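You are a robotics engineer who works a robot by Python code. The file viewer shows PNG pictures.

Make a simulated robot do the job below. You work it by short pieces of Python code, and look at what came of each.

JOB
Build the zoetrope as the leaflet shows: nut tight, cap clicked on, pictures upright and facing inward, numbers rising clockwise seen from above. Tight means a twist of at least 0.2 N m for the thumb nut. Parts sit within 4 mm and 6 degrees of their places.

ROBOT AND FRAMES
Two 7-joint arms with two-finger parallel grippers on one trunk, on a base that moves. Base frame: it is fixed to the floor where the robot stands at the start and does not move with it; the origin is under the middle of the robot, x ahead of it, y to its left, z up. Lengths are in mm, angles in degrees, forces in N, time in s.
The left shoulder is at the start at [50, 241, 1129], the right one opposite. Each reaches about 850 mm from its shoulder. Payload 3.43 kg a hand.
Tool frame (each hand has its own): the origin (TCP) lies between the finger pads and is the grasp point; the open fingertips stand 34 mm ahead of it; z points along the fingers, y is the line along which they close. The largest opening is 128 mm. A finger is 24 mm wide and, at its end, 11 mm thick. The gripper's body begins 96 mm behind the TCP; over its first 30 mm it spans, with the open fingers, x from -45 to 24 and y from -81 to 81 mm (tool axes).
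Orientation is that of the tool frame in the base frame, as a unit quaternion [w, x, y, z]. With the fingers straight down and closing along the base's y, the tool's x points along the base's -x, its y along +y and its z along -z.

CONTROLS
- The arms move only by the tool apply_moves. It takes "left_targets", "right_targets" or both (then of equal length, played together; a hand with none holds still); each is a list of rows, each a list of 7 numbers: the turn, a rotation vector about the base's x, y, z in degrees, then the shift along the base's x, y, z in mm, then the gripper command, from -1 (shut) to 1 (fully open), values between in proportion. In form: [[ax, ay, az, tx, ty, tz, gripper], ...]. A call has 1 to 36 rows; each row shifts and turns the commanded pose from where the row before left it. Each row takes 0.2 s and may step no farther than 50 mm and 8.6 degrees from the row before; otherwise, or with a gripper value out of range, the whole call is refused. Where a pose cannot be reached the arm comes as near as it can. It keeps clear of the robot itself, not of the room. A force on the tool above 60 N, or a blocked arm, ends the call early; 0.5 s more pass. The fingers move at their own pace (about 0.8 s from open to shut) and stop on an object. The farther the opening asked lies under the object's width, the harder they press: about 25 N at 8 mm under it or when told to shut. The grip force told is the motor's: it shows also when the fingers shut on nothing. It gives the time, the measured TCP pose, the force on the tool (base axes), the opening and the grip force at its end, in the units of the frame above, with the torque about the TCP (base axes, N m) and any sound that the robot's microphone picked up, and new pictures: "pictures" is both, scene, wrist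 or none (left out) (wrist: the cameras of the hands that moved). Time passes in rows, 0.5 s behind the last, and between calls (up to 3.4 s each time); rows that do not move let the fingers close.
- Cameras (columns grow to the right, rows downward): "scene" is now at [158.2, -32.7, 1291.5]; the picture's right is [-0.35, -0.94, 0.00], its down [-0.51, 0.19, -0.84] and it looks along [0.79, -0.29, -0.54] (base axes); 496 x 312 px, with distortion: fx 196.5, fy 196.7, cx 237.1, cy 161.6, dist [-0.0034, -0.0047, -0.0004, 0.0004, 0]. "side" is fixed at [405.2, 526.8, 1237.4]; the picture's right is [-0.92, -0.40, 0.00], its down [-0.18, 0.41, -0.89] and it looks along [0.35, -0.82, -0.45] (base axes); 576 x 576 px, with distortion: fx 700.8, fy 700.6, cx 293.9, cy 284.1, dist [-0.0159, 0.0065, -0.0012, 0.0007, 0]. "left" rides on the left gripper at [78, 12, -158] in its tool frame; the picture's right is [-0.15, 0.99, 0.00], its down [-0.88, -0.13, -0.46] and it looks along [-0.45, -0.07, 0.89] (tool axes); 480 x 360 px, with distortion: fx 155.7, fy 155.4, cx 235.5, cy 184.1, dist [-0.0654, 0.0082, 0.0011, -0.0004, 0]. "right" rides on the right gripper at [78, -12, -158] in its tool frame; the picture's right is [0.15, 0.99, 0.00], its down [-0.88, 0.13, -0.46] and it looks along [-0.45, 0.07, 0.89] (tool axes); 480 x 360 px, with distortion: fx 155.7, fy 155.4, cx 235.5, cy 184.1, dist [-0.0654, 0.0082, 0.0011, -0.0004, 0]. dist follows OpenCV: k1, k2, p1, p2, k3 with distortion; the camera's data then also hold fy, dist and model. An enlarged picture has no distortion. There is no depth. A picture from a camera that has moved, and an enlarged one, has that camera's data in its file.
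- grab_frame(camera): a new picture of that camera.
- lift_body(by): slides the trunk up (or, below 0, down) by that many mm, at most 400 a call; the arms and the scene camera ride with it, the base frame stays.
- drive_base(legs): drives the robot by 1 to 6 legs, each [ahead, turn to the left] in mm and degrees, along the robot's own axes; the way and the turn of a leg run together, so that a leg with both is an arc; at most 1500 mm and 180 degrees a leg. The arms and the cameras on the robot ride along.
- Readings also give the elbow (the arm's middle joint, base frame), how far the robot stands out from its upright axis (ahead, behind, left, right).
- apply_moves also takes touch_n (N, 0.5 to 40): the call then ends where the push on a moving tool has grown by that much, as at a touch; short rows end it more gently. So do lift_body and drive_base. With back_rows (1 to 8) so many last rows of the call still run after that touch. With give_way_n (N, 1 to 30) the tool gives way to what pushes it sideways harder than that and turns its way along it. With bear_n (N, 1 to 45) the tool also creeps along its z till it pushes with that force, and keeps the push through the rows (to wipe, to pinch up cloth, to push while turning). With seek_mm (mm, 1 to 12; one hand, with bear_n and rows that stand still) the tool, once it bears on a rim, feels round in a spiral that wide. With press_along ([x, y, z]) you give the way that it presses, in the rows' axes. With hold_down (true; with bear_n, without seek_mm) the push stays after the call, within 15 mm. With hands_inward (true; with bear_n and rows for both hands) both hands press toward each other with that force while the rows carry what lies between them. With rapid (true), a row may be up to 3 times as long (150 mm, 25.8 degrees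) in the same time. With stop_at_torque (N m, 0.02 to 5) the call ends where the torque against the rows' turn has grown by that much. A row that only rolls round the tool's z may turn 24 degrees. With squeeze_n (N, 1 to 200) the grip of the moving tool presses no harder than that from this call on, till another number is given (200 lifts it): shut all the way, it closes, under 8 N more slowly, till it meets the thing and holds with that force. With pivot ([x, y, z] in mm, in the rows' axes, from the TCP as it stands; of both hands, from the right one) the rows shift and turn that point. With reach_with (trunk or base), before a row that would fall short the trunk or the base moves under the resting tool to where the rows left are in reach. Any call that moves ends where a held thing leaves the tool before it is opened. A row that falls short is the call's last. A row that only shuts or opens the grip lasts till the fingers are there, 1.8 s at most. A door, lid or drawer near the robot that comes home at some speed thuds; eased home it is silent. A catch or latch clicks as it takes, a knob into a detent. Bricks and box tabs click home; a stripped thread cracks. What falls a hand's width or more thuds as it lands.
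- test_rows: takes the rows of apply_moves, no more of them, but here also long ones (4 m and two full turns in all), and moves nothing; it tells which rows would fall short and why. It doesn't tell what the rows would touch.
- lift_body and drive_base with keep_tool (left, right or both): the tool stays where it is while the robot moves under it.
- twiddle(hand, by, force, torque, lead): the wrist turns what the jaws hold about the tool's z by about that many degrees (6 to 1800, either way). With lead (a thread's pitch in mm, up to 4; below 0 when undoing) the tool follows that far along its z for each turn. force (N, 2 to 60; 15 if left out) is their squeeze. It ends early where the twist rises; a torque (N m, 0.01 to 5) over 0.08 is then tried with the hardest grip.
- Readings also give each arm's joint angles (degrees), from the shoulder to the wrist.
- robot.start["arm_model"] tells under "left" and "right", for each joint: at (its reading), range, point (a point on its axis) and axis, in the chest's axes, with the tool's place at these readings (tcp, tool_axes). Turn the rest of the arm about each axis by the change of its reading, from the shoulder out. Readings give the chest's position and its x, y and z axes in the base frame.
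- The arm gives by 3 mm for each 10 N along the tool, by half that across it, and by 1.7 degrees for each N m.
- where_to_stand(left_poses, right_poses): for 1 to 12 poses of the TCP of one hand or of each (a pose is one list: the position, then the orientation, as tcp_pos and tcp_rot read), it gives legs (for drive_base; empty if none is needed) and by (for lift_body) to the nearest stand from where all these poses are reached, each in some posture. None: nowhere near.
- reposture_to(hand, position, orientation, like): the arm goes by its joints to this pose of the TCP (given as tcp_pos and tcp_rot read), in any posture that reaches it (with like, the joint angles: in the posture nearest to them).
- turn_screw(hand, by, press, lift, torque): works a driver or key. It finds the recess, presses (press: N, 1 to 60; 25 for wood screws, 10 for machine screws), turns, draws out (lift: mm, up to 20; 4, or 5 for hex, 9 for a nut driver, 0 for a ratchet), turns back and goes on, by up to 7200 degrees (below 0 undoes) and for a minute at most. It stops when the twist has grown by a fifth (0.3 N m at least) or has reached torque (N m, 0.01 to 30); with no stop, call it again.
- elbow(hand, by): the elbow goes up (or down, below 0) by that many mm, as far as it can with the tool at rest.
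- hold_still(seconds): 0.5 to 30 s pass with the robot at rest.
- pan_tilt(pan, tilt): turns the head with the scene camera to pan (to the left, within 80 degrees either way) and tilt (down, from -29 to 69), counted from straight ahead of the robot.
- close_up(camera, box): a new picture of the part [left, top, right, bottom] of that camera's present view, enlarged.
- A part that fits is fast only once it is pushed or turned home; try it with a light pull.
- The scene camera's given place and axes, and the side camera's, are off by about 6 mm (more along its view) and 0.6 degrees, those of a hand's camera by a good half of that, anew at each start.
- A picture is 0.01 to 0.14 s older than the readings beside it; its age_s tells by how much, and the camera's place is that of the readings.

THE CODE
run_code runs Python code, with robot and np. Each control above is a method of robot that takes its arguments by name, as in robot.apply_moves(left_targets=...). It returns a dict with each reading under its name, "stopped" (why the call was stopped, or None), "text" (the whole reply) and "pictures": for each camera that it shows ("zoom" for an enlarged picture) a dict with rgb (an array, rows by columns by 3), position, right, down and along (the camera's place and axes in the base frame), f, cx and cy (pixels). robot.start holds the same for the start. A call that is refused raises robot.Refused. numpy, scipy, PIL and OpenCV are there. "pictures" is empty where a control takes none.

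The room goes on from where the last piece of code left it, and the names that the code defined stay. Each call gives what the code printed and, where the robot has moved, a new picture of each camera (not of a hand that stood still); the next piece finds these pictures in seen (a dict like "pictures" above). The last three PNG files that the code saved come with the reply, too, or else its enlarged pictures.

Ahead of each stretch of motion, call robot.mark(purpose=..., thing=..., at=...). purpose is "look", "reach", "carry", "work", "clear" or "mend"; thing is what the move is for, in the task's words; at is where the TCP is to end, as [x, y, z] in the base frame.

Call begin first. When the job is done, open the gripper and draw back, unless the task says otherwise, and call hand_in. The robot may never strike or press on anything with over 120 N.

Request:
begin()

```text
The code runs in /workdir/runs/start0.
time: 0.0
left_tcp_pos: [369.6, 42.7, 1041.9]
left_tcp_rot: [0.0, 0.0, 1.0, 0.0]
left_wrist_force: [0.1, -0.1, 0.8]
left_wrist_torque: [-0.01, -0.06, 0.03]
left_opening: 128.0
left_grip_force: 0.0
left_joint angles: [101.6, 20.2, -75.2, 104.5, -74.2, 105.1, -92.1]
left_elbow: [341.0, 328.0, 1196.1]
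right_tcp_pos: [390.3, -325.4, 1044.0]
right_tcp_rot: [-0.001, 0.001, 1.0, 0.0]
right_wrist_force: [0.3, 0.2, 0.3]
right_wrist_torque: [-0.01, 0.0, -0.02]
right_opening: 128.2
right_grip_force: 0.0
right_joint angles: [-23.0, 124.8, 34.7, 110.2, -57.9, 85.4, -143.7]
right_elbow: [136.8, -490.2, 1292.8]
trunk travel left (down, up): [-300.0, 101.0]
robot x, y, heading: [-0.9, -1.0, 0.3]
stands out: [438.0, 280.0, 389.0, 564.0]
chest position: [0.4, -0.1, 1128.6]
chest axes: [[1.0, 0.0, 0.0], [0.0, 1.0, 0.0], [0.0, 0.0, 1.0]]
head pan, tilt: [-20.4, 32.8]
at 0 s; pictures: scene, right, left, side
```

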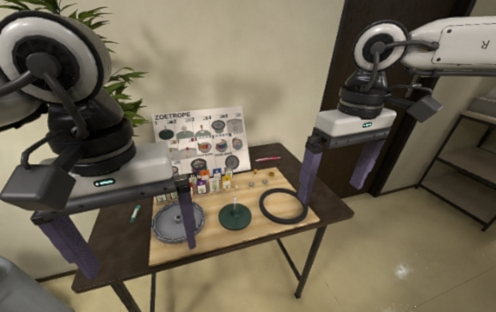

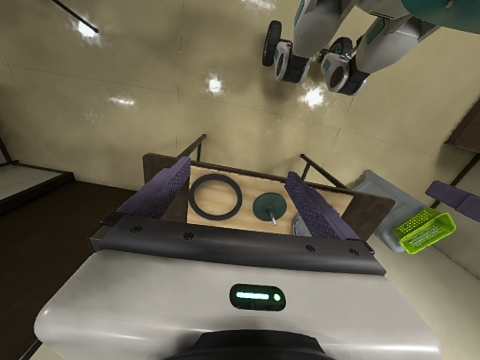

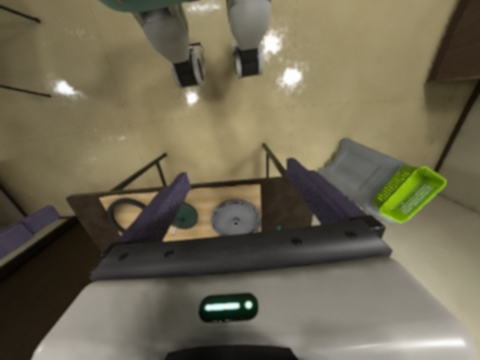

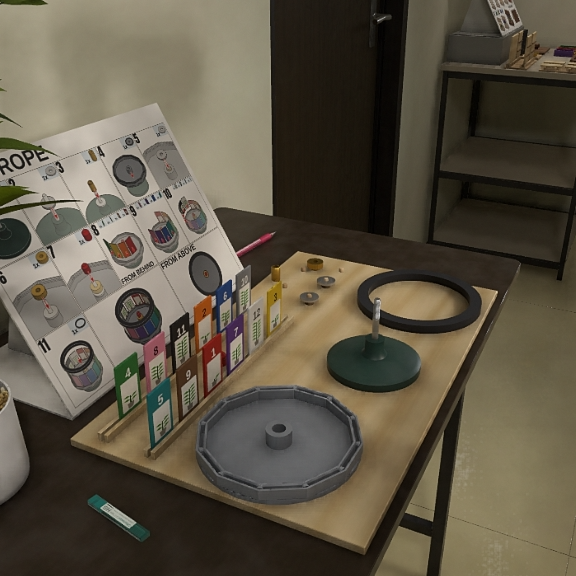

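```python
import numpy as np, cv2
from PIL import Image
print(robot.start.keys())
print(robot.start['arm_model'])
def save(p,name):
    Image.fromarray(p['rgb'] if isinstance(p,dict) else p).save(name)
r=robot.close_up(camera='scene',box=[145,100,255,185]); z=r['pictures']['zoom']; print({k:v for k,v in z.items() if k!='rgb'}, z['rgb'].shape); save(z,'a.png')
r=robot.close_up(camera='side',box=[0,100,250,420]); z=r['pictures']['zoom']; save(z,'b.png');print(z['rgb'].shape)
r=robot.close_up(camera='scene',box=[140,160,330,270]); z=r['pictures']['zoom']; save(z,'c.png')
print(r['text'])
```

```text
dict_keys(['stopped', 'text', 'time', 'left_tcp_pos', 'left_tcp_rot', 'left_wrist_force', 'left_wrist_torque', 'left_opening', 'left_grip_force', 'left_joint angles', 'left_elbow', 'right_tcp_pos', 'right_tcp_rot', 'right_wrist_force', 'right_wrist_torque', 'right_opening', 'right_grip_force', 'right_joint angles', 'right_elbow', 'trunk travel left (down, up)', 'robot x, y, heading', 'stands out', 'chest position', 'chest axes', 'head pan, tilt', 'pictures', 'arm_model'])
{'left': {'at': [101.62, 20.15, -75.17, 104.54, -74.21, 105.08, -92.08], 'range': [[-66.0, 170.0], [-23.0, 147.0], [-147.0, 147.0], [2.0, 144.0], [-164.0, 164.0], [-115.0, 115.0], [-172.0, 172.0]], 'point': [[50.0, 176.7, 0.0], [50.0, 241.1, 0.0], [135.5, 273.2, 17.6], [340.6, 329.8, 64.9], [363.1, 239.3, 95.2], [370.3, 42.4, 148.2], [370.3, 42.4, 93.2]], 'axis': [[0.0, -1.0, 0.0], [-0.2013, 0.0, 0.9795], [-0.9195, -0.3446, -0.189], [0.281, -0.2402, -0.9291], [-0.0351, 0.9649, -0.2601], [0.9993, 0.0363, -0.0001], [0.0001, 0.0, 1.0]], 'slides': [False, False, False, False, False, False, False], 'tcp': [370.2, 42.4, -87.8], 'tool_axes': [[-1.0, -0.0001, 0.0001], [-0.0001, 1.0, 0.0], [-0.0001, 0.0, -1.0]]}, 'right':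 {'at': [-23.05, 124.75, 34.7, 110.22, -57.93, 85.43, -143.74], 'range': [[-66.0, 170.0], [-23.0, 147.0], [-147.0, 147.0], [2.0, 144.0], [-164.0, 164.0], [-115.0, 115.0], [-172.0, 172.0]], 'point': [[50.0, -176.8, 0.0], [50.0, -241.2, 0.0], [70.8, -317.6, 48.8], [138.0, -489.4, 164.8], [225.9, -446.0, 167.8], [390.0, -326.0, 151.6], [390.1, -326.0, 96.6]], 'axis': [[0.0, -1.0, 0.0], [-0.9202, 0.0, 0.3915], [0.2231, -0.8216, 0.5245], [-0.2595, 0.4686, 0.8444], [0.8046, 0.5885, -0.0794], [-0.5904, 0.8071, -0.0005], [0.0005, -0.0002, -1.0]], 'slides': [False, False, False, False, False, False, False], 'tcp': [390.2, -326.0, -84.4], 'tool_axes': [[-1.0, 0.0013, -0.0005], [0.0013, 1.0, -0.0002], [0.0005, -0.0002, -1.0]]}}
{'position': array([ 158.2,  -32.7, 1291.5]), 'right': array([-0.3479, -0.9375,  0.    ]), 'down': array([-0.5081,  0.1886, -0.8404]), 'along': array([ 0.7879, -0.2924, -0.5419]), 'f': 719.8, 'cx': 384.1, 'cy': 225.7, 'age_s': 0.035} (312, 496, 3)
(576, 576, 3)
2.60 times; it has an f, cx and cy of its own
at 0 s; pictures: a.png, b.png, c.png
```

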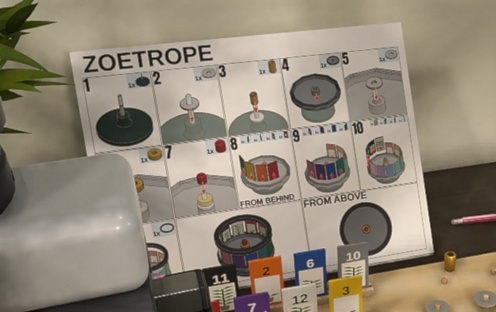

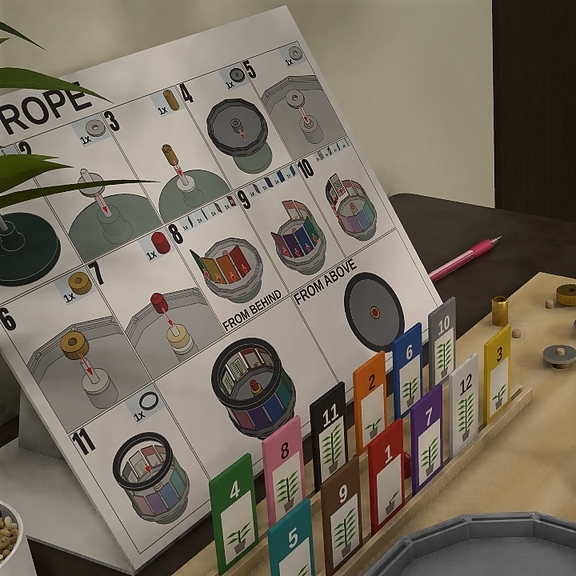

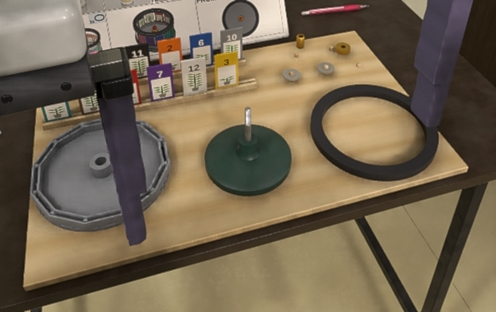

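```python
def zoom(cam,box,name=None,up=1):
    r=robot.close_up(camera=cam,box=box); z=r['pictures']['zoom']
    if name:
        im=z['rgb']
        if up!=1: im=cv2.resize(im,None,fx=up,fy=up,interpolation=cv2.INTER_CUBIC)
        save(im,name)
    return z
zoom('side',[0,150,96,246],'a.png',1.5)
zoom('side',[85,115,181,211],'b.png',1.5)
zoom('side',[10,230,106,326],'c.png',1.5)
```

```text
at 0 s; pictures: a.png, b.png, c.png
```

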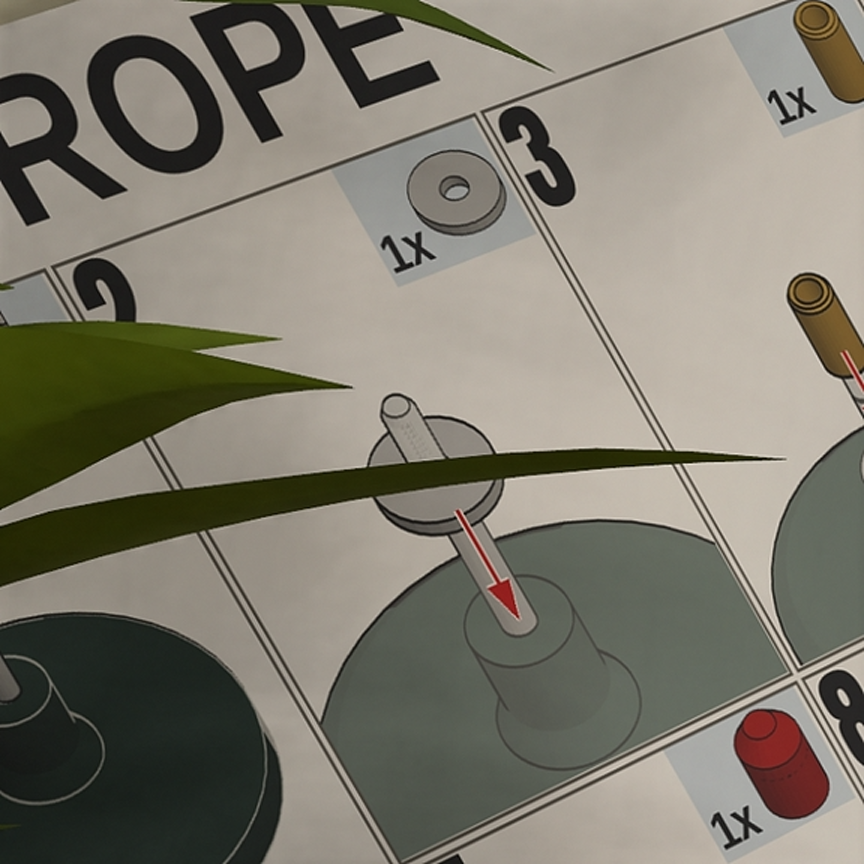

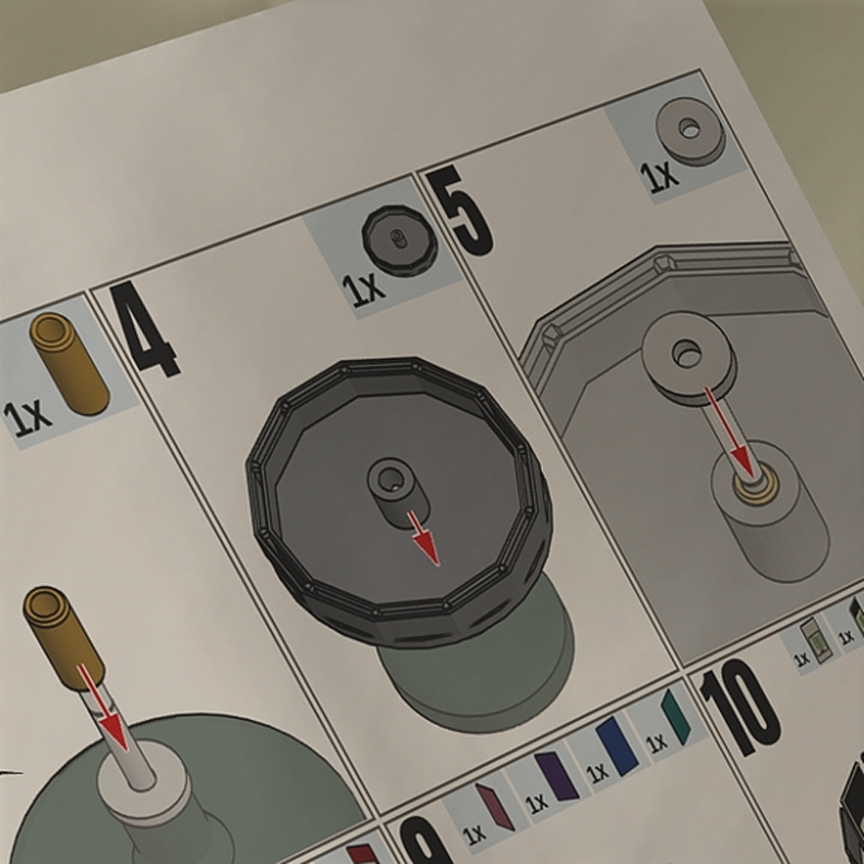

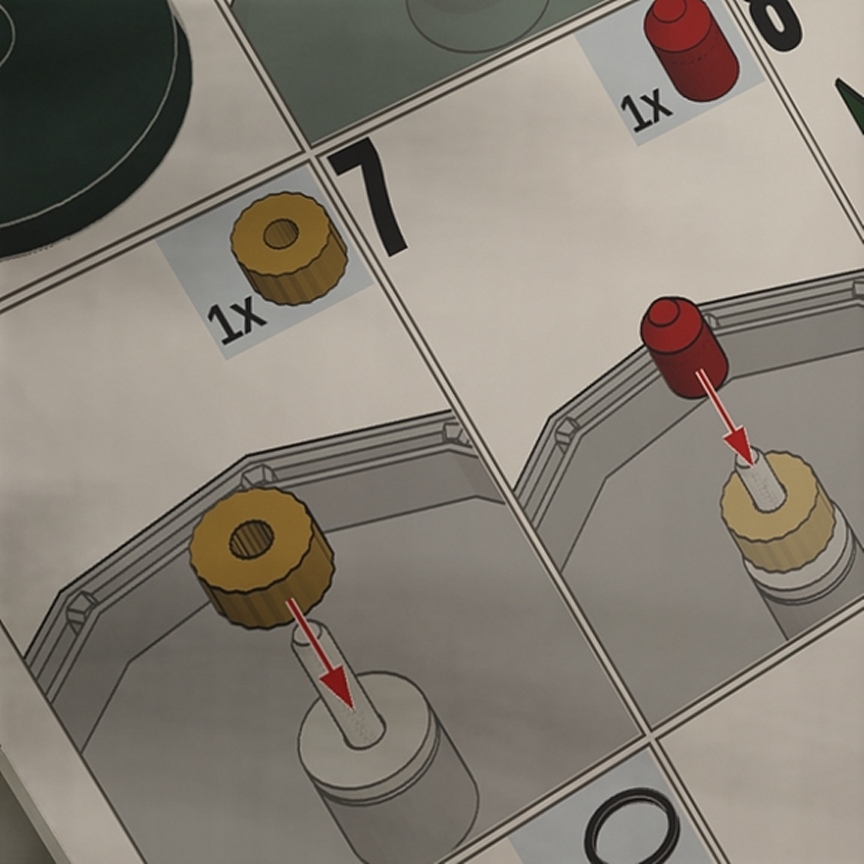

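```python
zoom('side',[95,185,191,281],'a.png',1.5)
zoom('side',[100,265,196,361],'b.png',1.5)
zoom('side',[35,305,131,401],'c.png',1.5)
```

```text
at 0 s; pictures: a.png, b.png, c.png
```

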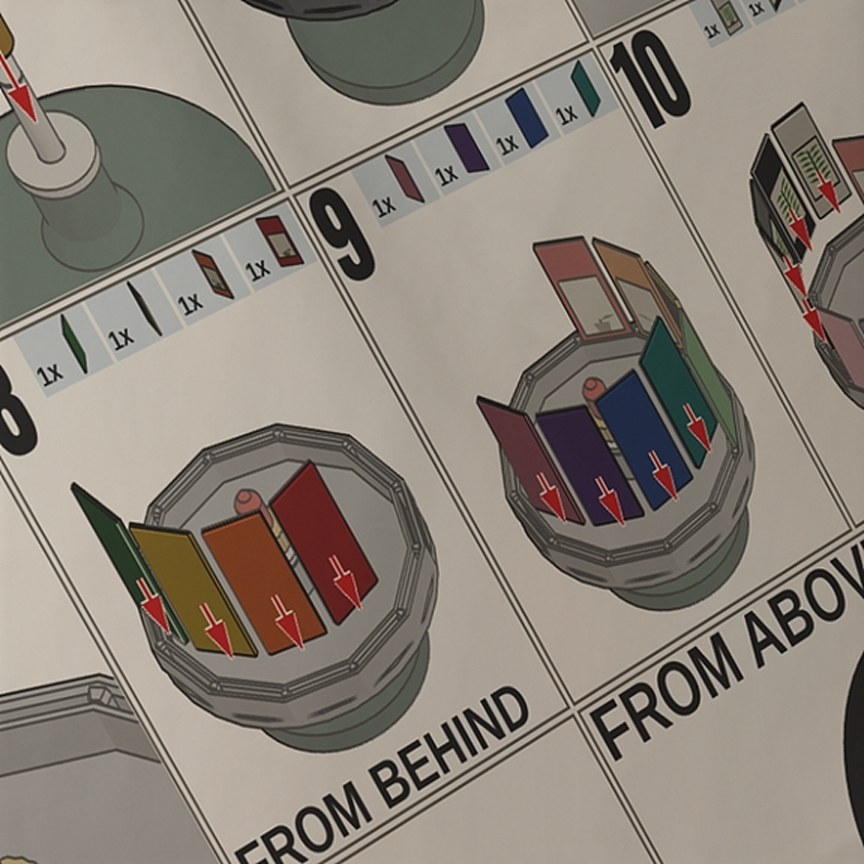

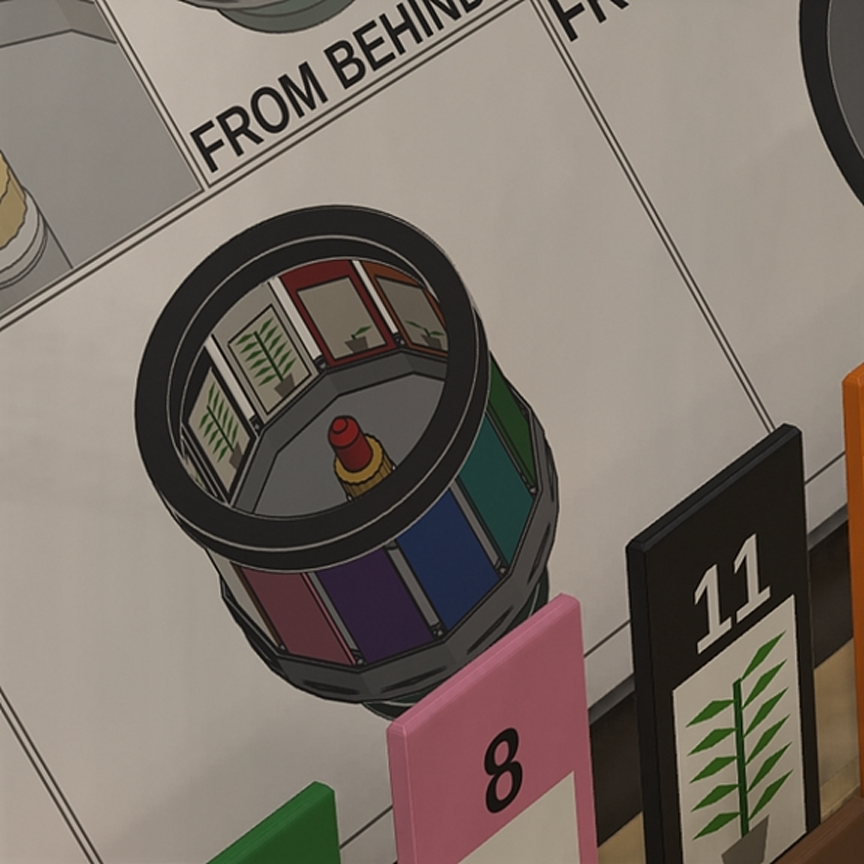

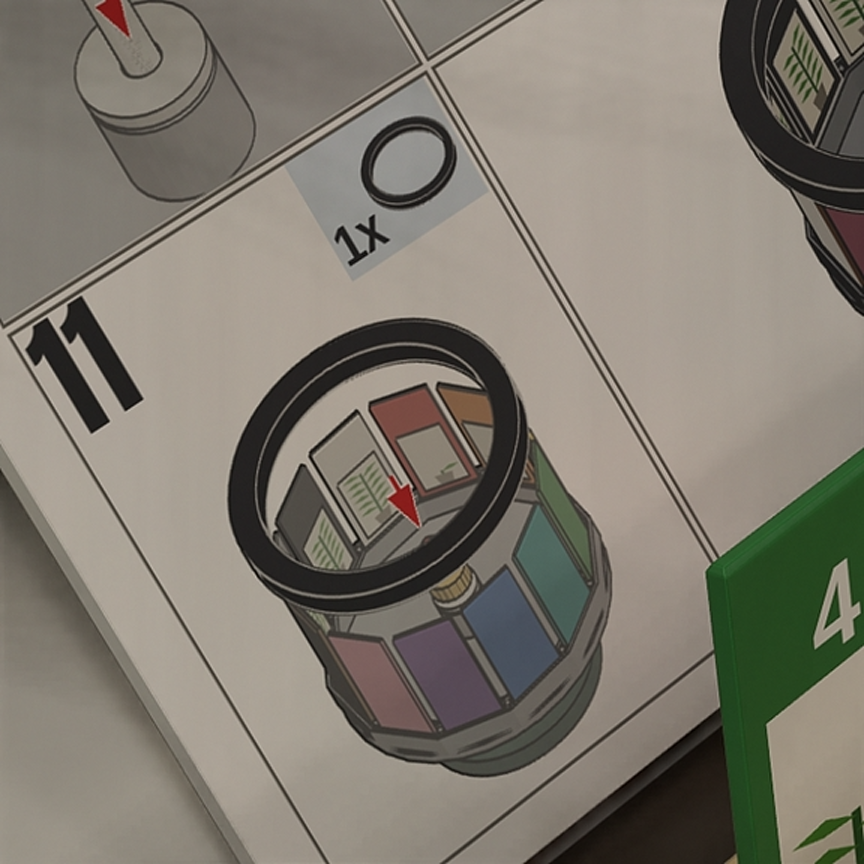

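```python
zoom('side',[260,230,356,326],'a.png',1.5)
zoom('side',[170,310,266,406],'b.png',1.5)
zoom('side',[185,350,375,540],'c.png',1.5)
```

```text
at 0 s; pictures: a.png, b.png, c.png
```

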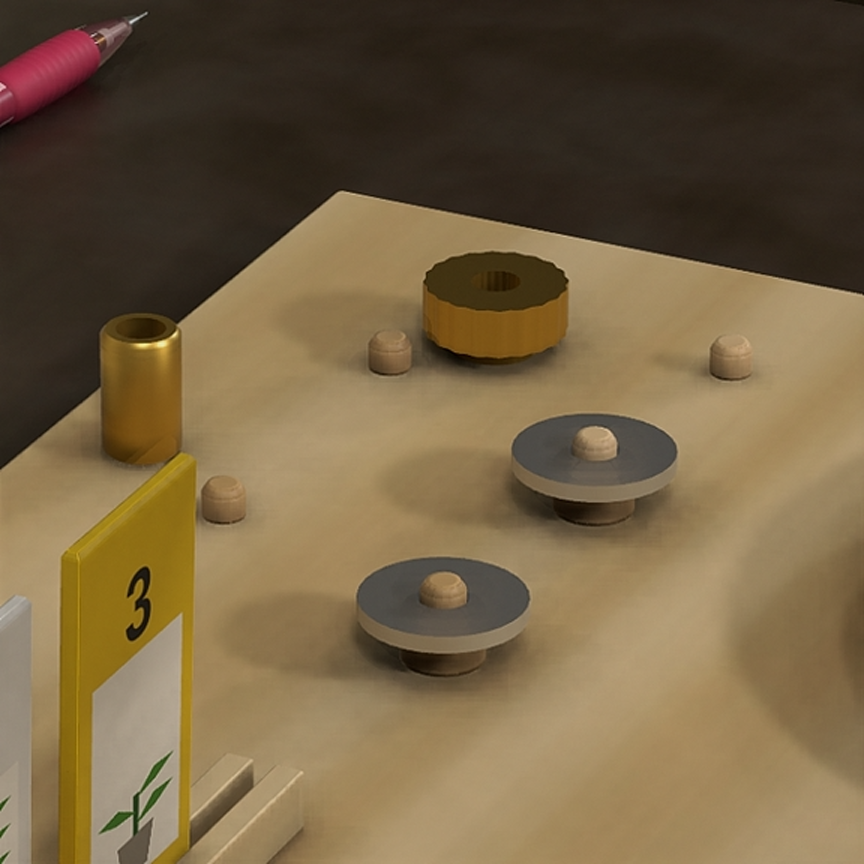

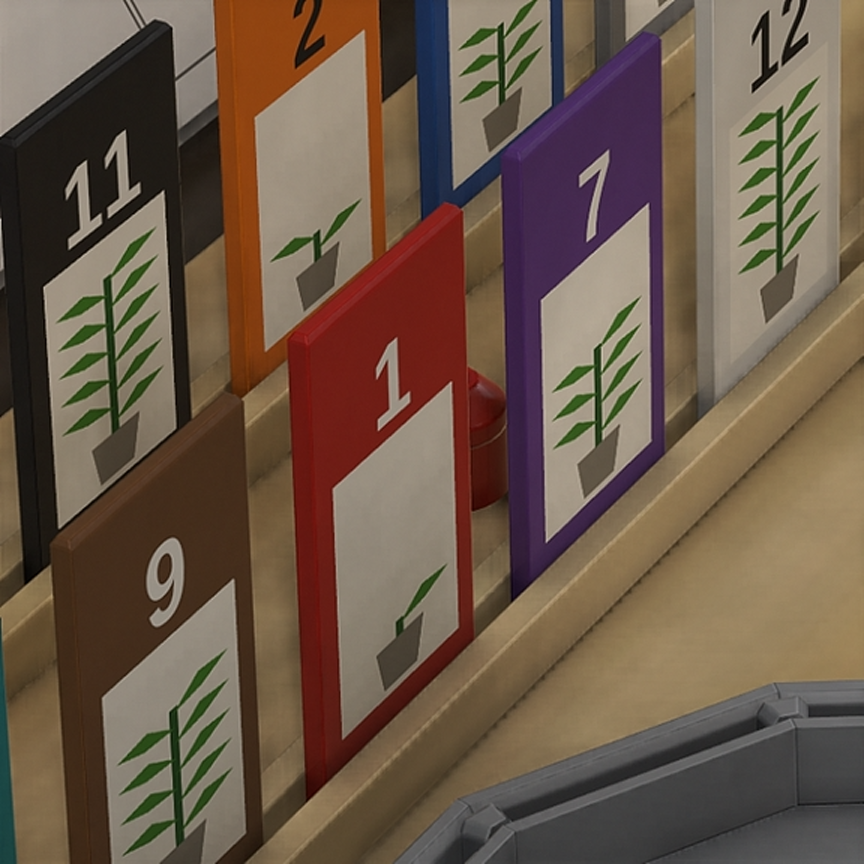

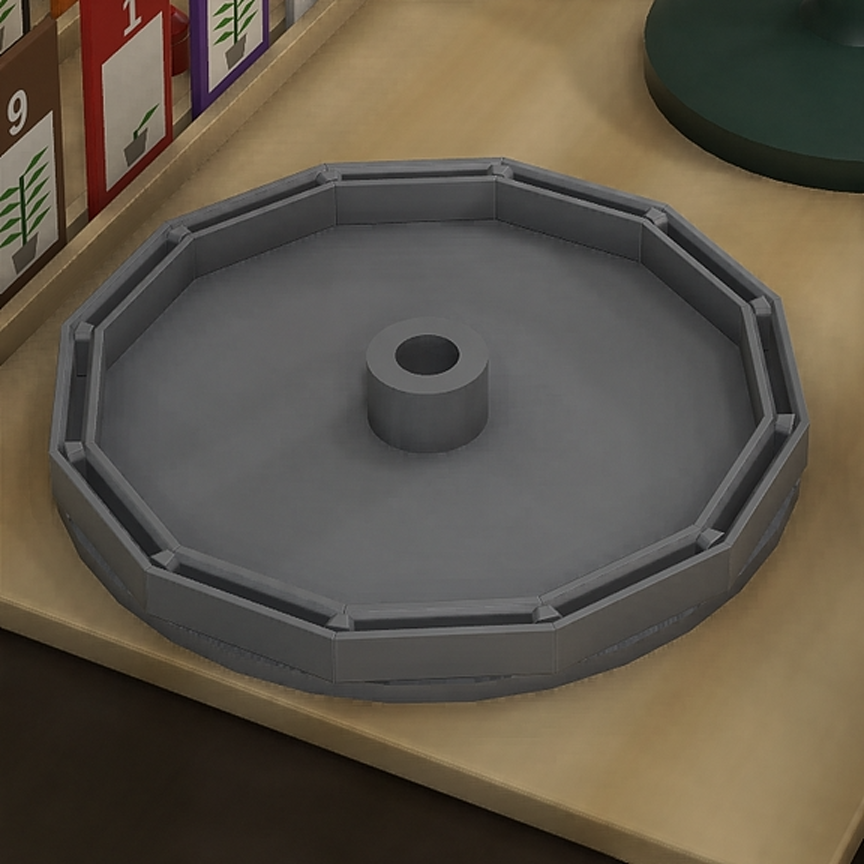

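```python
zoom('side',[315,280,435,400],'a.png',1.5)
zoom('side',[350,230,490,370],'b.png',1.5)
zoom('side',[90,340,220,470],'c.png',1.5)
```

```text
at 0 s; pictures: a.png, b.png, c.png
```

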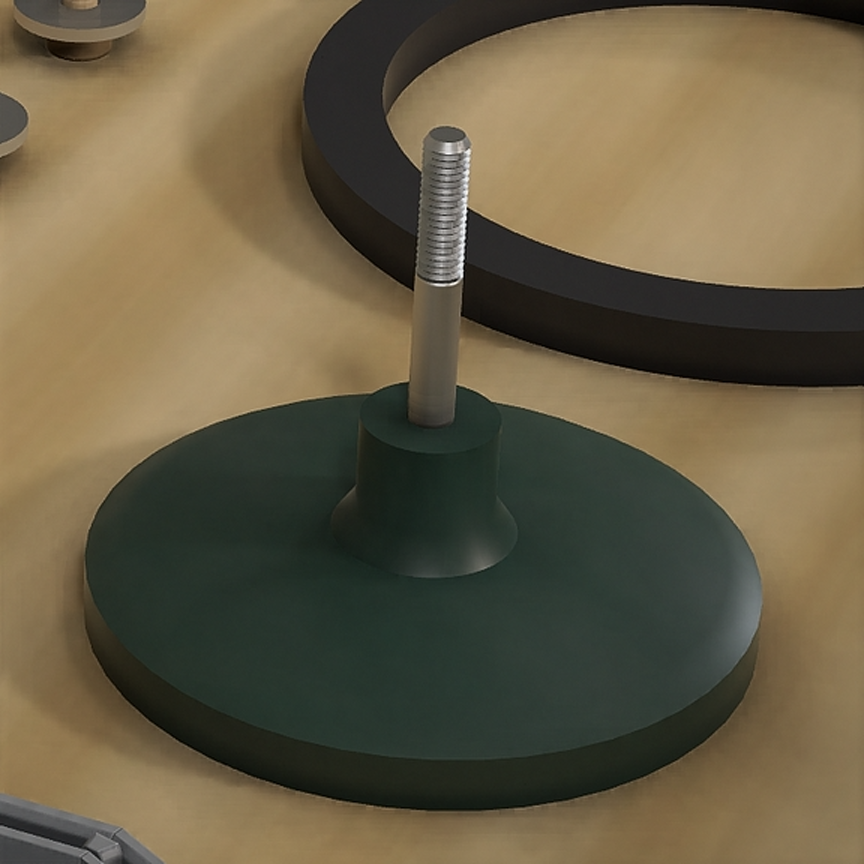

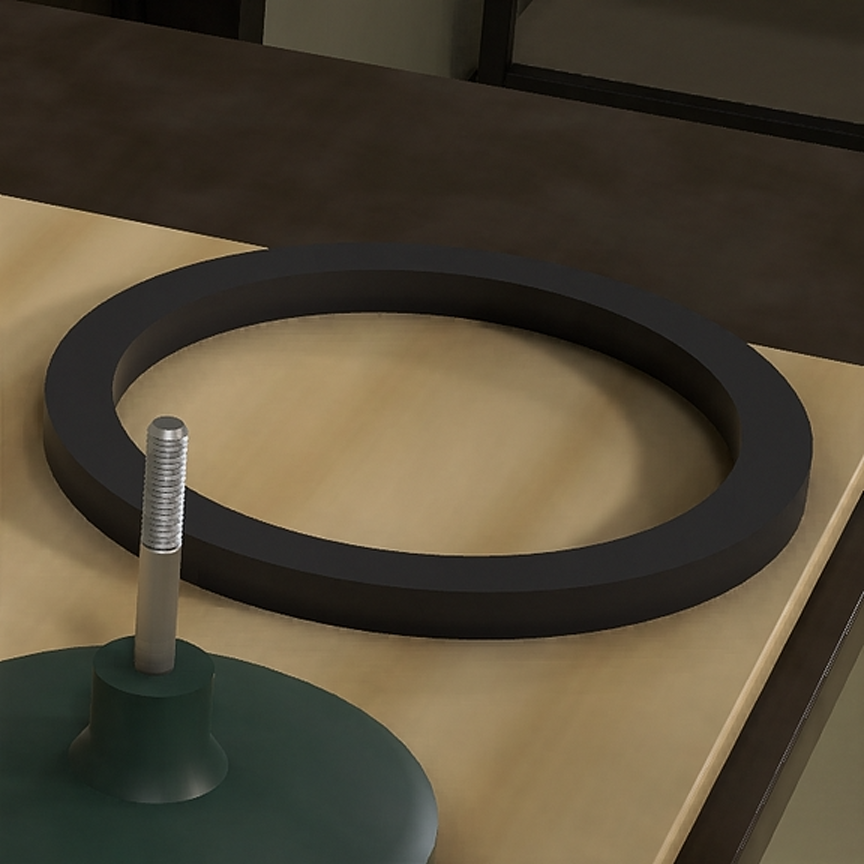

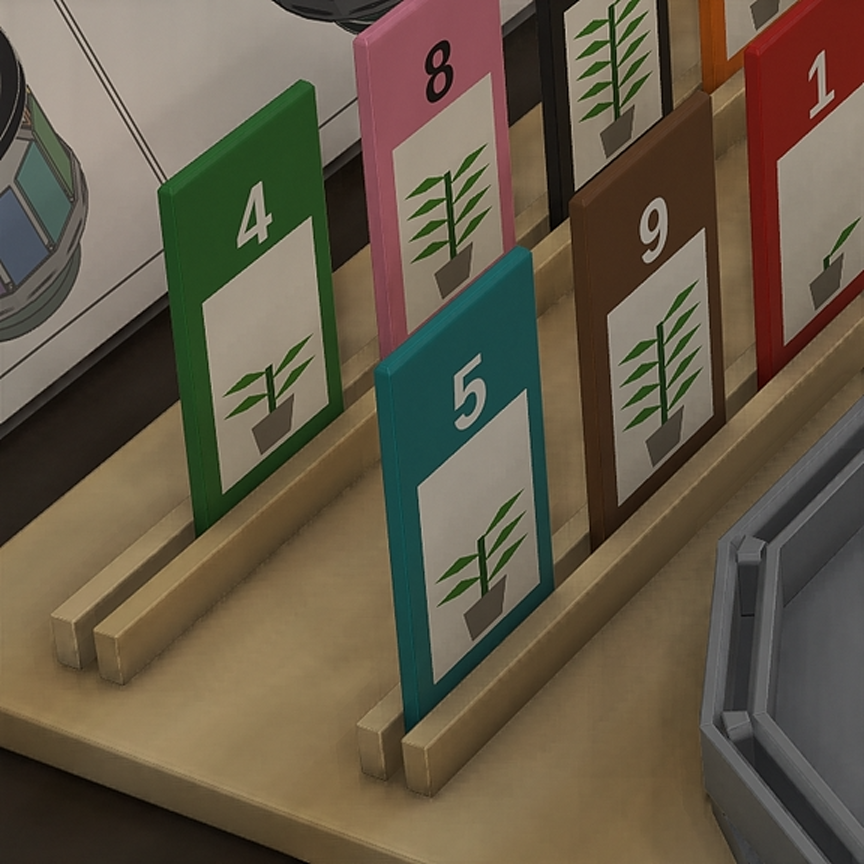

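```python
import pickle, os
from scipy.spatial.transform import Rotation as Rot
from scipy.optimize import least_squares
Z={}
def zoom(cam,box,name=None,up=1,key=None):
    r=robot.close_up(camera=cam,box=box); z=r['pictures']['zoom']; z['cam']=cam; z['up']=up
    if key: Z[key]=z
    if name:
        im=z['rgb']
        if up!=1: im=cv2.resize(im,None,fx=up,fy=up,interpolation=cv2.INTER_CUBIC)
        save(im,name)
    return z
print({k:{kk:vv for kk,vv in v.items() if kk!='rgb'} for k,v in robot.start['pictures'].items()})
zoom('scene',[200,160,283,212],'a.png',2,'sc0_a')
zoom('right',[180,165,260,225],'b.png',2,'r0_a')
zoom('right',[240,180,320,240],'c.png',2,'r0_b')
```

```text
{'scene': {'position': array([ 158.2,  -32.7, 1291.5]), 'right': array([-0.3479, -0.9375,  0.    ]), 'down': array([-0.5081,  0.1886, -0.8404]), 'along': array([ 0.7879, -0.2924, -0.5419]), 'f': 196.5, 'cx': 237.1, 'cy': 161.6, 'fy': 196.7, 'dist': array([-0.0034, -0.0047, -0.0004,  0.0004,  0.    ]), 'model': 'radial', 'age_s': 0.035}, 'right': {'position': array([ 311.4, -336.6, 1203.4]), 'right': array([-1.446e-01,  9.895e-01, -5.000e-04]), 'down': array([0.8802, 0.1288, 0.4568]), 'along': array([ 0.4521,  0.0656, -0.8896]), 'f': 155.7, 'cx': 235.5, 'cy': 184.1, 'fy': 155.4, 'dist': array([-0.0654,  0.0082,  0.0011, -0.0004,  0.    ]), 'model': 'radial', 'age_s': 0.024}, 'left': {'position': array([ 293.1,   53.6, 1200.2]), 'right': array([ 1.469e-01,  9.891e-01, -3.000e-04]), 'down': array([ 0.8797, -0.1306,  0.4574]), 'along': array([ 0.4524, -0.0675, -0.8893]), 'f': 155.7, 'cx': 235.5, 'cy': 184.1, 'fy': 155.4, 'dist': array([-0.0654,  0.0082,  0.0011, -0.0004,  0.    ]), 'model': 'radial', 'age_s': 0.044}, 'side': {'position': array([ 405.2,  526.8, 1237.4]), 'right': array([-0.9183, -0.3958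,  0.    ]), 'down': array([-0.1784,  0.414 , -0.8926]), 'along': array([ 0.3533, -0.8197, -0.4508]), 'f': 700.8, 'cx': 293.9, 'cy': 284.1, 'fy': 700.6, 'dist': array([-0.0159,  0.0065, -0.0012,  0.0007,  0.    ]), 'model': 'radial', 'age_s': 0.027}}
at 0 s; pictures: a.png, b.png, c.png
```

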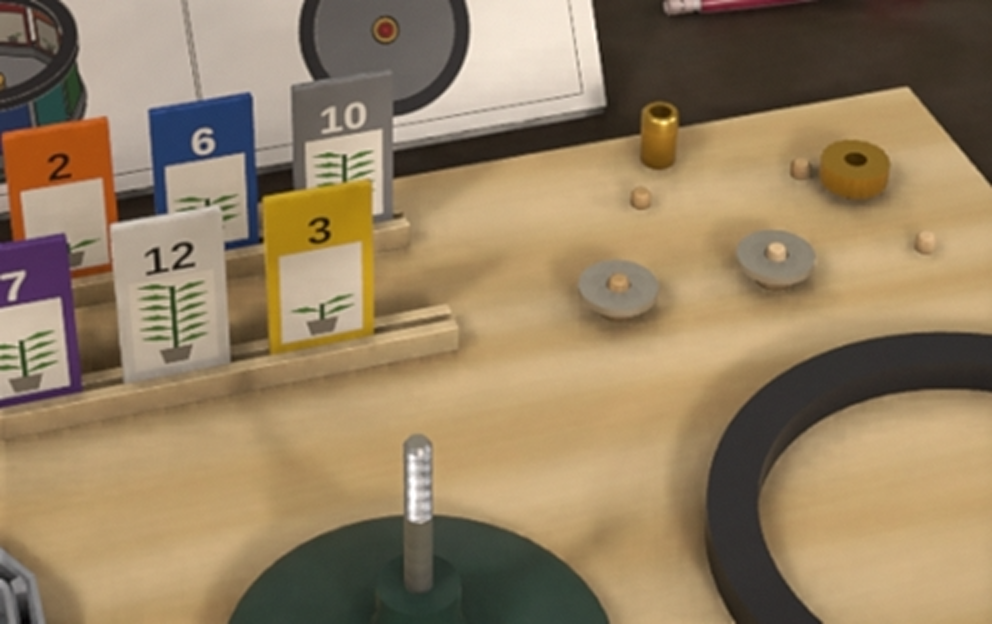

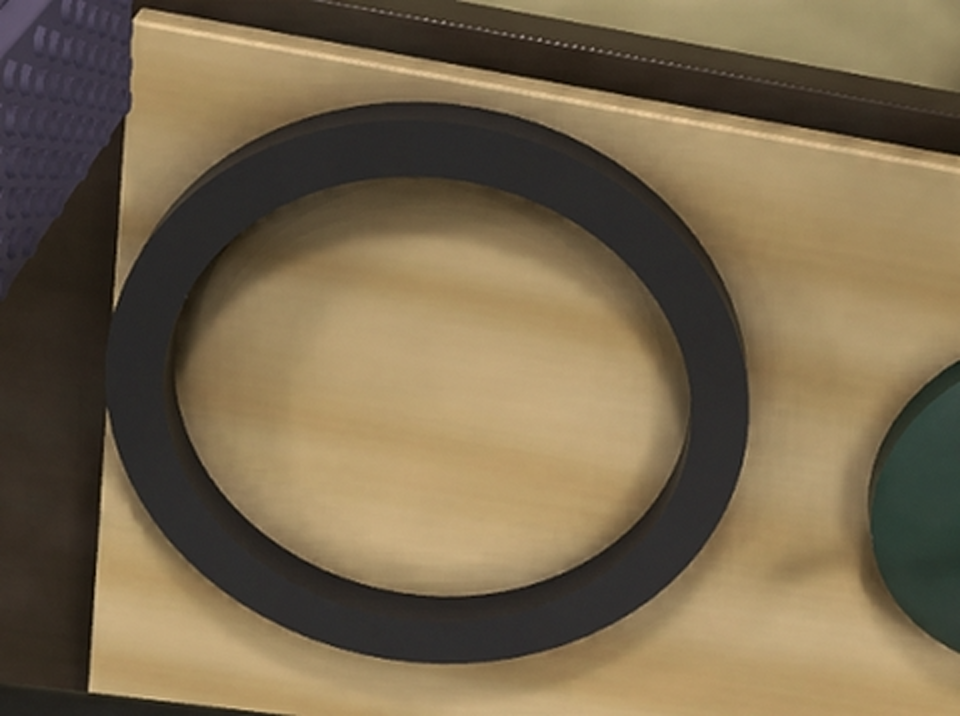

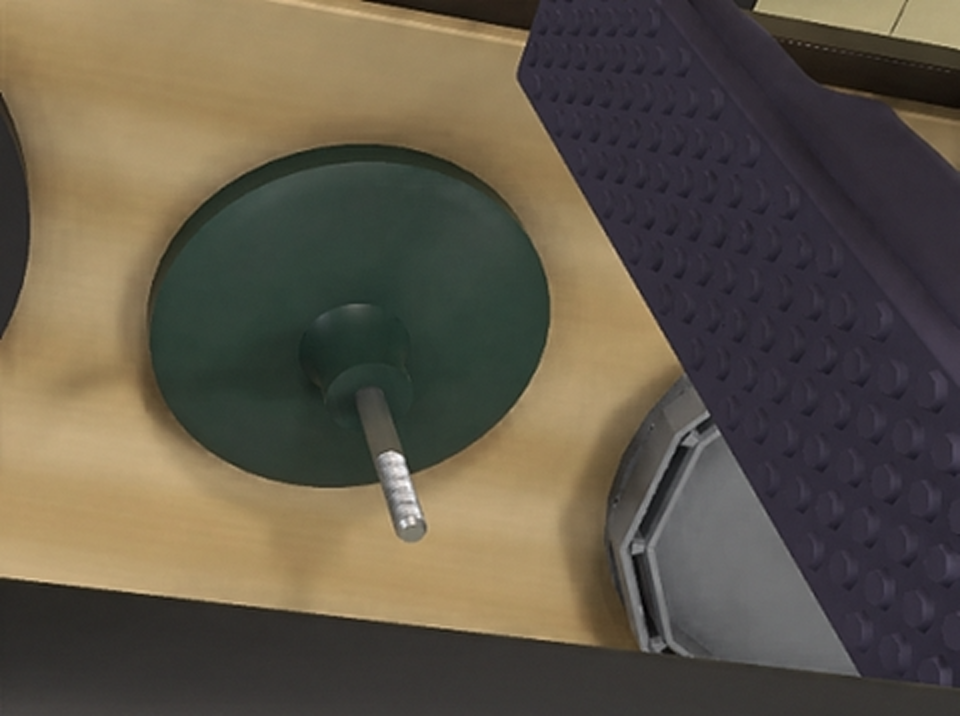

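```python
zoom('side',[260,230,356,326],None,1.5,'sd_small')
zoom('side',[170,310,266,406],None,1.5,'sd_cap')
zoom('side',[185,350,375,540],None,1.5,'sd_drum')
zoom('side',[315,280,435,400],None,1.5,'sd_stand')
zoom('side',[350,230,490,370],None,1.5,'sd_ring')
zoom('side',[90,340,220,470],None,1.5,'sd_rack')
def px(z,u,v):
    up=z.get('up',1); return (u+0.5)/up-0.5,(v+0.5)/up-0.5
def ray(z,u,v):
    u,v=px(z,u,v)
    d=np.array(z['along'])+np.array(z['right'])*(u-z['cx'])/z['f']+np.array(z['down'])*(v-z['cy'])/z['f']
    return np.array(z['position'],float),d/np.linalg.norm(d)
def proj(z,P):
    P=np.asarray(P,float)-z['position']; w=P@z['along']; up=z.get('up',1)
    u=z['f']*(P@z['right'])/w+z['cx']; v=z['f']*(P@z['down'])/w+z['cy']
    return np.stack([(u+0.5)*up-0.5,(v+0.5)*up-0.5],-1)
def tri(obs):
    A=np.zeros((3,3));b=np.zeros(3);rs=[]
    for k,u,v in obs:
        o,d=ray(Z[k] if isinstance(k,str) else k,u,v); M=np.eye(3)-np.outer(d,d);A+=M;b+=M@o;rs.append((o,M))
    P=np.linalg.solve(A,b)
    return P.round(1),[round(float(np.linalg.norm(M@(P-o))),1) for o,M in rs]
def onz(k,u,v,h):
    o,d=ray(Z[k] if isinstance(k,str) else k,u,v); return o+d*(h-o[2])/d[2]
print('spindle top',tri([('sd_stand',447,134),('sc0_a',418,440),('r0_b',411,530)]))
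print('spindle top',tri([('sd_stand',447,134),('sc0_a',418,440)]))
print('spindle foot',tri([('sd_stand',431,417),('sc0_a',419,585),('r0_b',369,396)]))
print('w1',tri([('sd_small',443,578),('sc0_a',619,279)]))
print('w2',tri([('sd_small',595,432),('sc0_a',777,247)]))
print('sleeve',tri([('sd_small',141,327),('sc0_a',659,111)]))
print('nut',tri([('sd_small',496,281),('sc0_a',856,159)]))
print('corner',tri([('sd_small',341,191),('sc0_a',907,88)]))
print('c3 tl',tri([('sd_small',68,552),('sc0_a',264,196)]))
print('c3 tr',tri([('sd_small',190,456),('sc0_a',371,181)]))
zoom('left',[195,185,275,245],'a.png',2,'l0_a')
zoom('scene',[140,195,223,247],'b.png',2,'sc0_b')
zoom('side',[195,250,305,360],'c.png',1.5,'sd_cards')
```

```text
spindle top (array([ 602.6, -182.5,  854.2]), [4.2, 7.1, 5.7])
spindle top (array([ 607.5, -191.8,  845.7]), [1.5, 1.5])
spindle foot (array([ 602.4, -182. ,  800.4]), [4.0, 7.4, 6.1])
w1 (array([ 744.8, -316.5,  762.8]), [1.0, 1.0])
w2 (array([ 741.9, -377.5,  762.3]), [1.2, 1.2])
sleeve (array([ 822.2, -367.3,  771.8]), [1.4, 1.4])
nut (array([ 781.7, -431.8,  760.3]), [1.4, 1.4])
corner (array([ 834.9, -486.1,  746.2]), [1.2, 1.2])
c3 tl (array([ 751.8, -190.3,  826.9]), [1.8, 1.8])
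c3 tr (array([ 748.9, -226.2,  826. ]), [1.5, 1.5])
at 0 s; pictures: a.png, b.png, c.png
```

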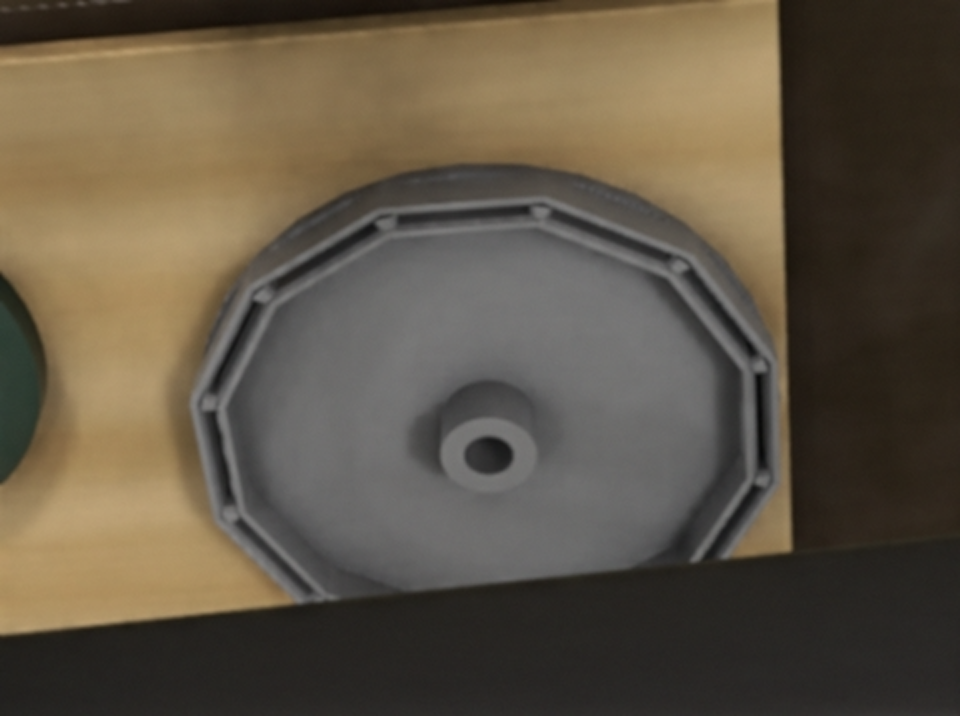

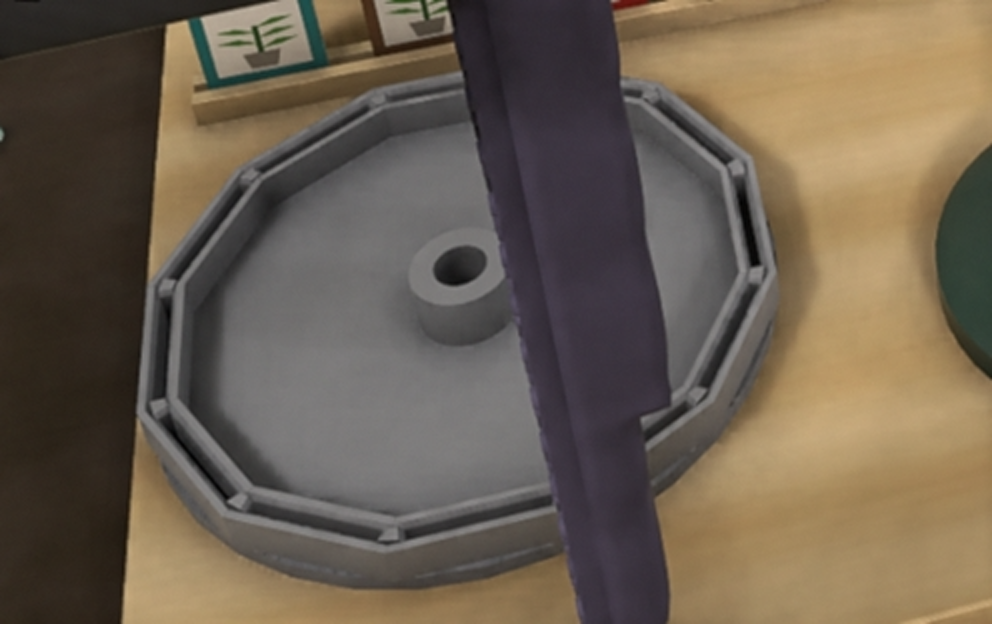

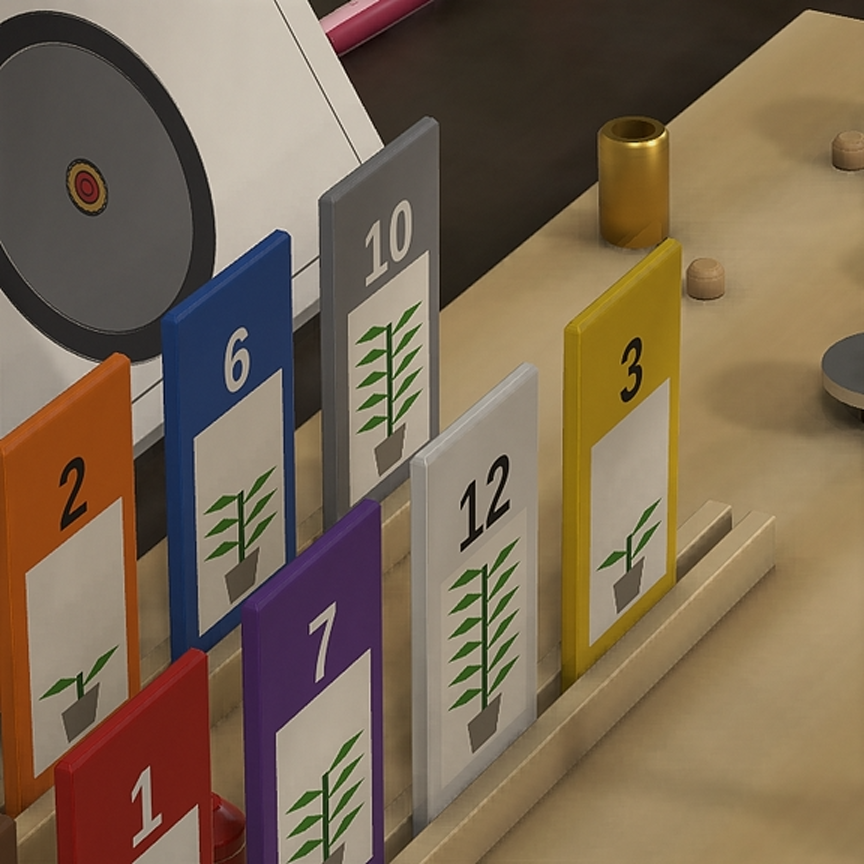

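```python
print('drum hub',tri([('sd_drum',427,353),('sc0_b',461,265),('l0_a',488,454)]))
print('drum hub',tri([('sd_drum',427,353),('sc0_b',461,265)]))
for n,(u,v) in dict(c1tl=(295,337),c1tr=(455,205),c7tl=(508,152),c7tr=(652,35),c11tl=(5,140),c11tr=(163,21),c9tl=(58,540),c9tr=(236,395)).items(): print(n,onz('sd_cap',u,v,828).round(1))
for n,(u,v) in dict(c4tl=(165,186),c4tr=(308,82),c5tl=(381,371),c5tr=(525,249)).items(): print(n,onz('sd_rack',u,v,828).round(1))
for n,(u,v) in dict(c10tl=(325,198),c10tr=(432,119),c6tl=(170,318),c6tr=(284,232)).items(): print(n,onz('sd_cards',u,v,828).round(1))
print('cap',onz('sd_cap',465,500,748))
print('table edge',onz('r0_a',600,50,738),onz('r0_a',950,115,738),'board',onz('r0_a',140,12,748),onz('r0_a',950,160,748))
print('ring',onz('sd_ring',428,412,762))
q=[0,0,1,0]
poses=[[604,-185,900]+q,[822,-367,795]+q,[782,-432,785]+q,[610,5,790]+q,[790,-90,790]+q,[820,30,850,0,0.7071,0.7071,0],[520,-380,790]+q]
r=robot.where_to_stand(right_poses=poses); print(r['text'])
zoom('left',[100,0,340,180],'a.png',2,'l0_b')
zoom('right',[180,0,420,180],'b.png',2,'r0_c')
zoom('scene',[60,100,360,312],'c.png',2,'sc0_c')
```

```text
drum hub (array([653.8,  -2.6, 777.9]), [4.3, 3.5, 6.5])
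drum hub (array([652.7,  -5.1, 774.2]), [1.6, 1.6])
c1tl [757.  -35.9 828. ]
c1tr [754.2 -71.4 828. ]
c7tl [754.3 -85.8 828. ]
c7tr [ 751.3 -120.7  828. ]
c11tl [815.5 -62.8 828. ]
c11tr [813.1 -98.2 828. ]
c9tl [760.   13.7 828. ]
c9tr [756.9 -21.6 828. ]
c4tl [821.5  36.3 828. ]
c4tr [818.5   1.6 828. ]
c5tl [762.1  64.4 828. ]
c5tr [759.6  28.7 828. ]
c10tl [ 806.7 -211.3  828. ]
c10tr [ 804.1 -246.6  828. ]
c6tl [ 809.3 -162.   828. ]
c6tr [ 807.  -197.1  828. ]
cap [ 782.21448772 -117.75411108  748.        ]
table edge [ 496.61218067 -327.94820714  738.        ] [ 501.67602975 -229.91325092  738.        ] board [ 499.53066878 -449.10722643  748.        ] [ 510.71277566 -229.33303375  748.        ]
ring [ 594.10224982 -372.03540325  762.        ]
legs: [[225.0, 0.0], [0.0, 30.0]]
by: -100.0
at 0 s; pictures: scene, side, a.png, b.png, c.png
```

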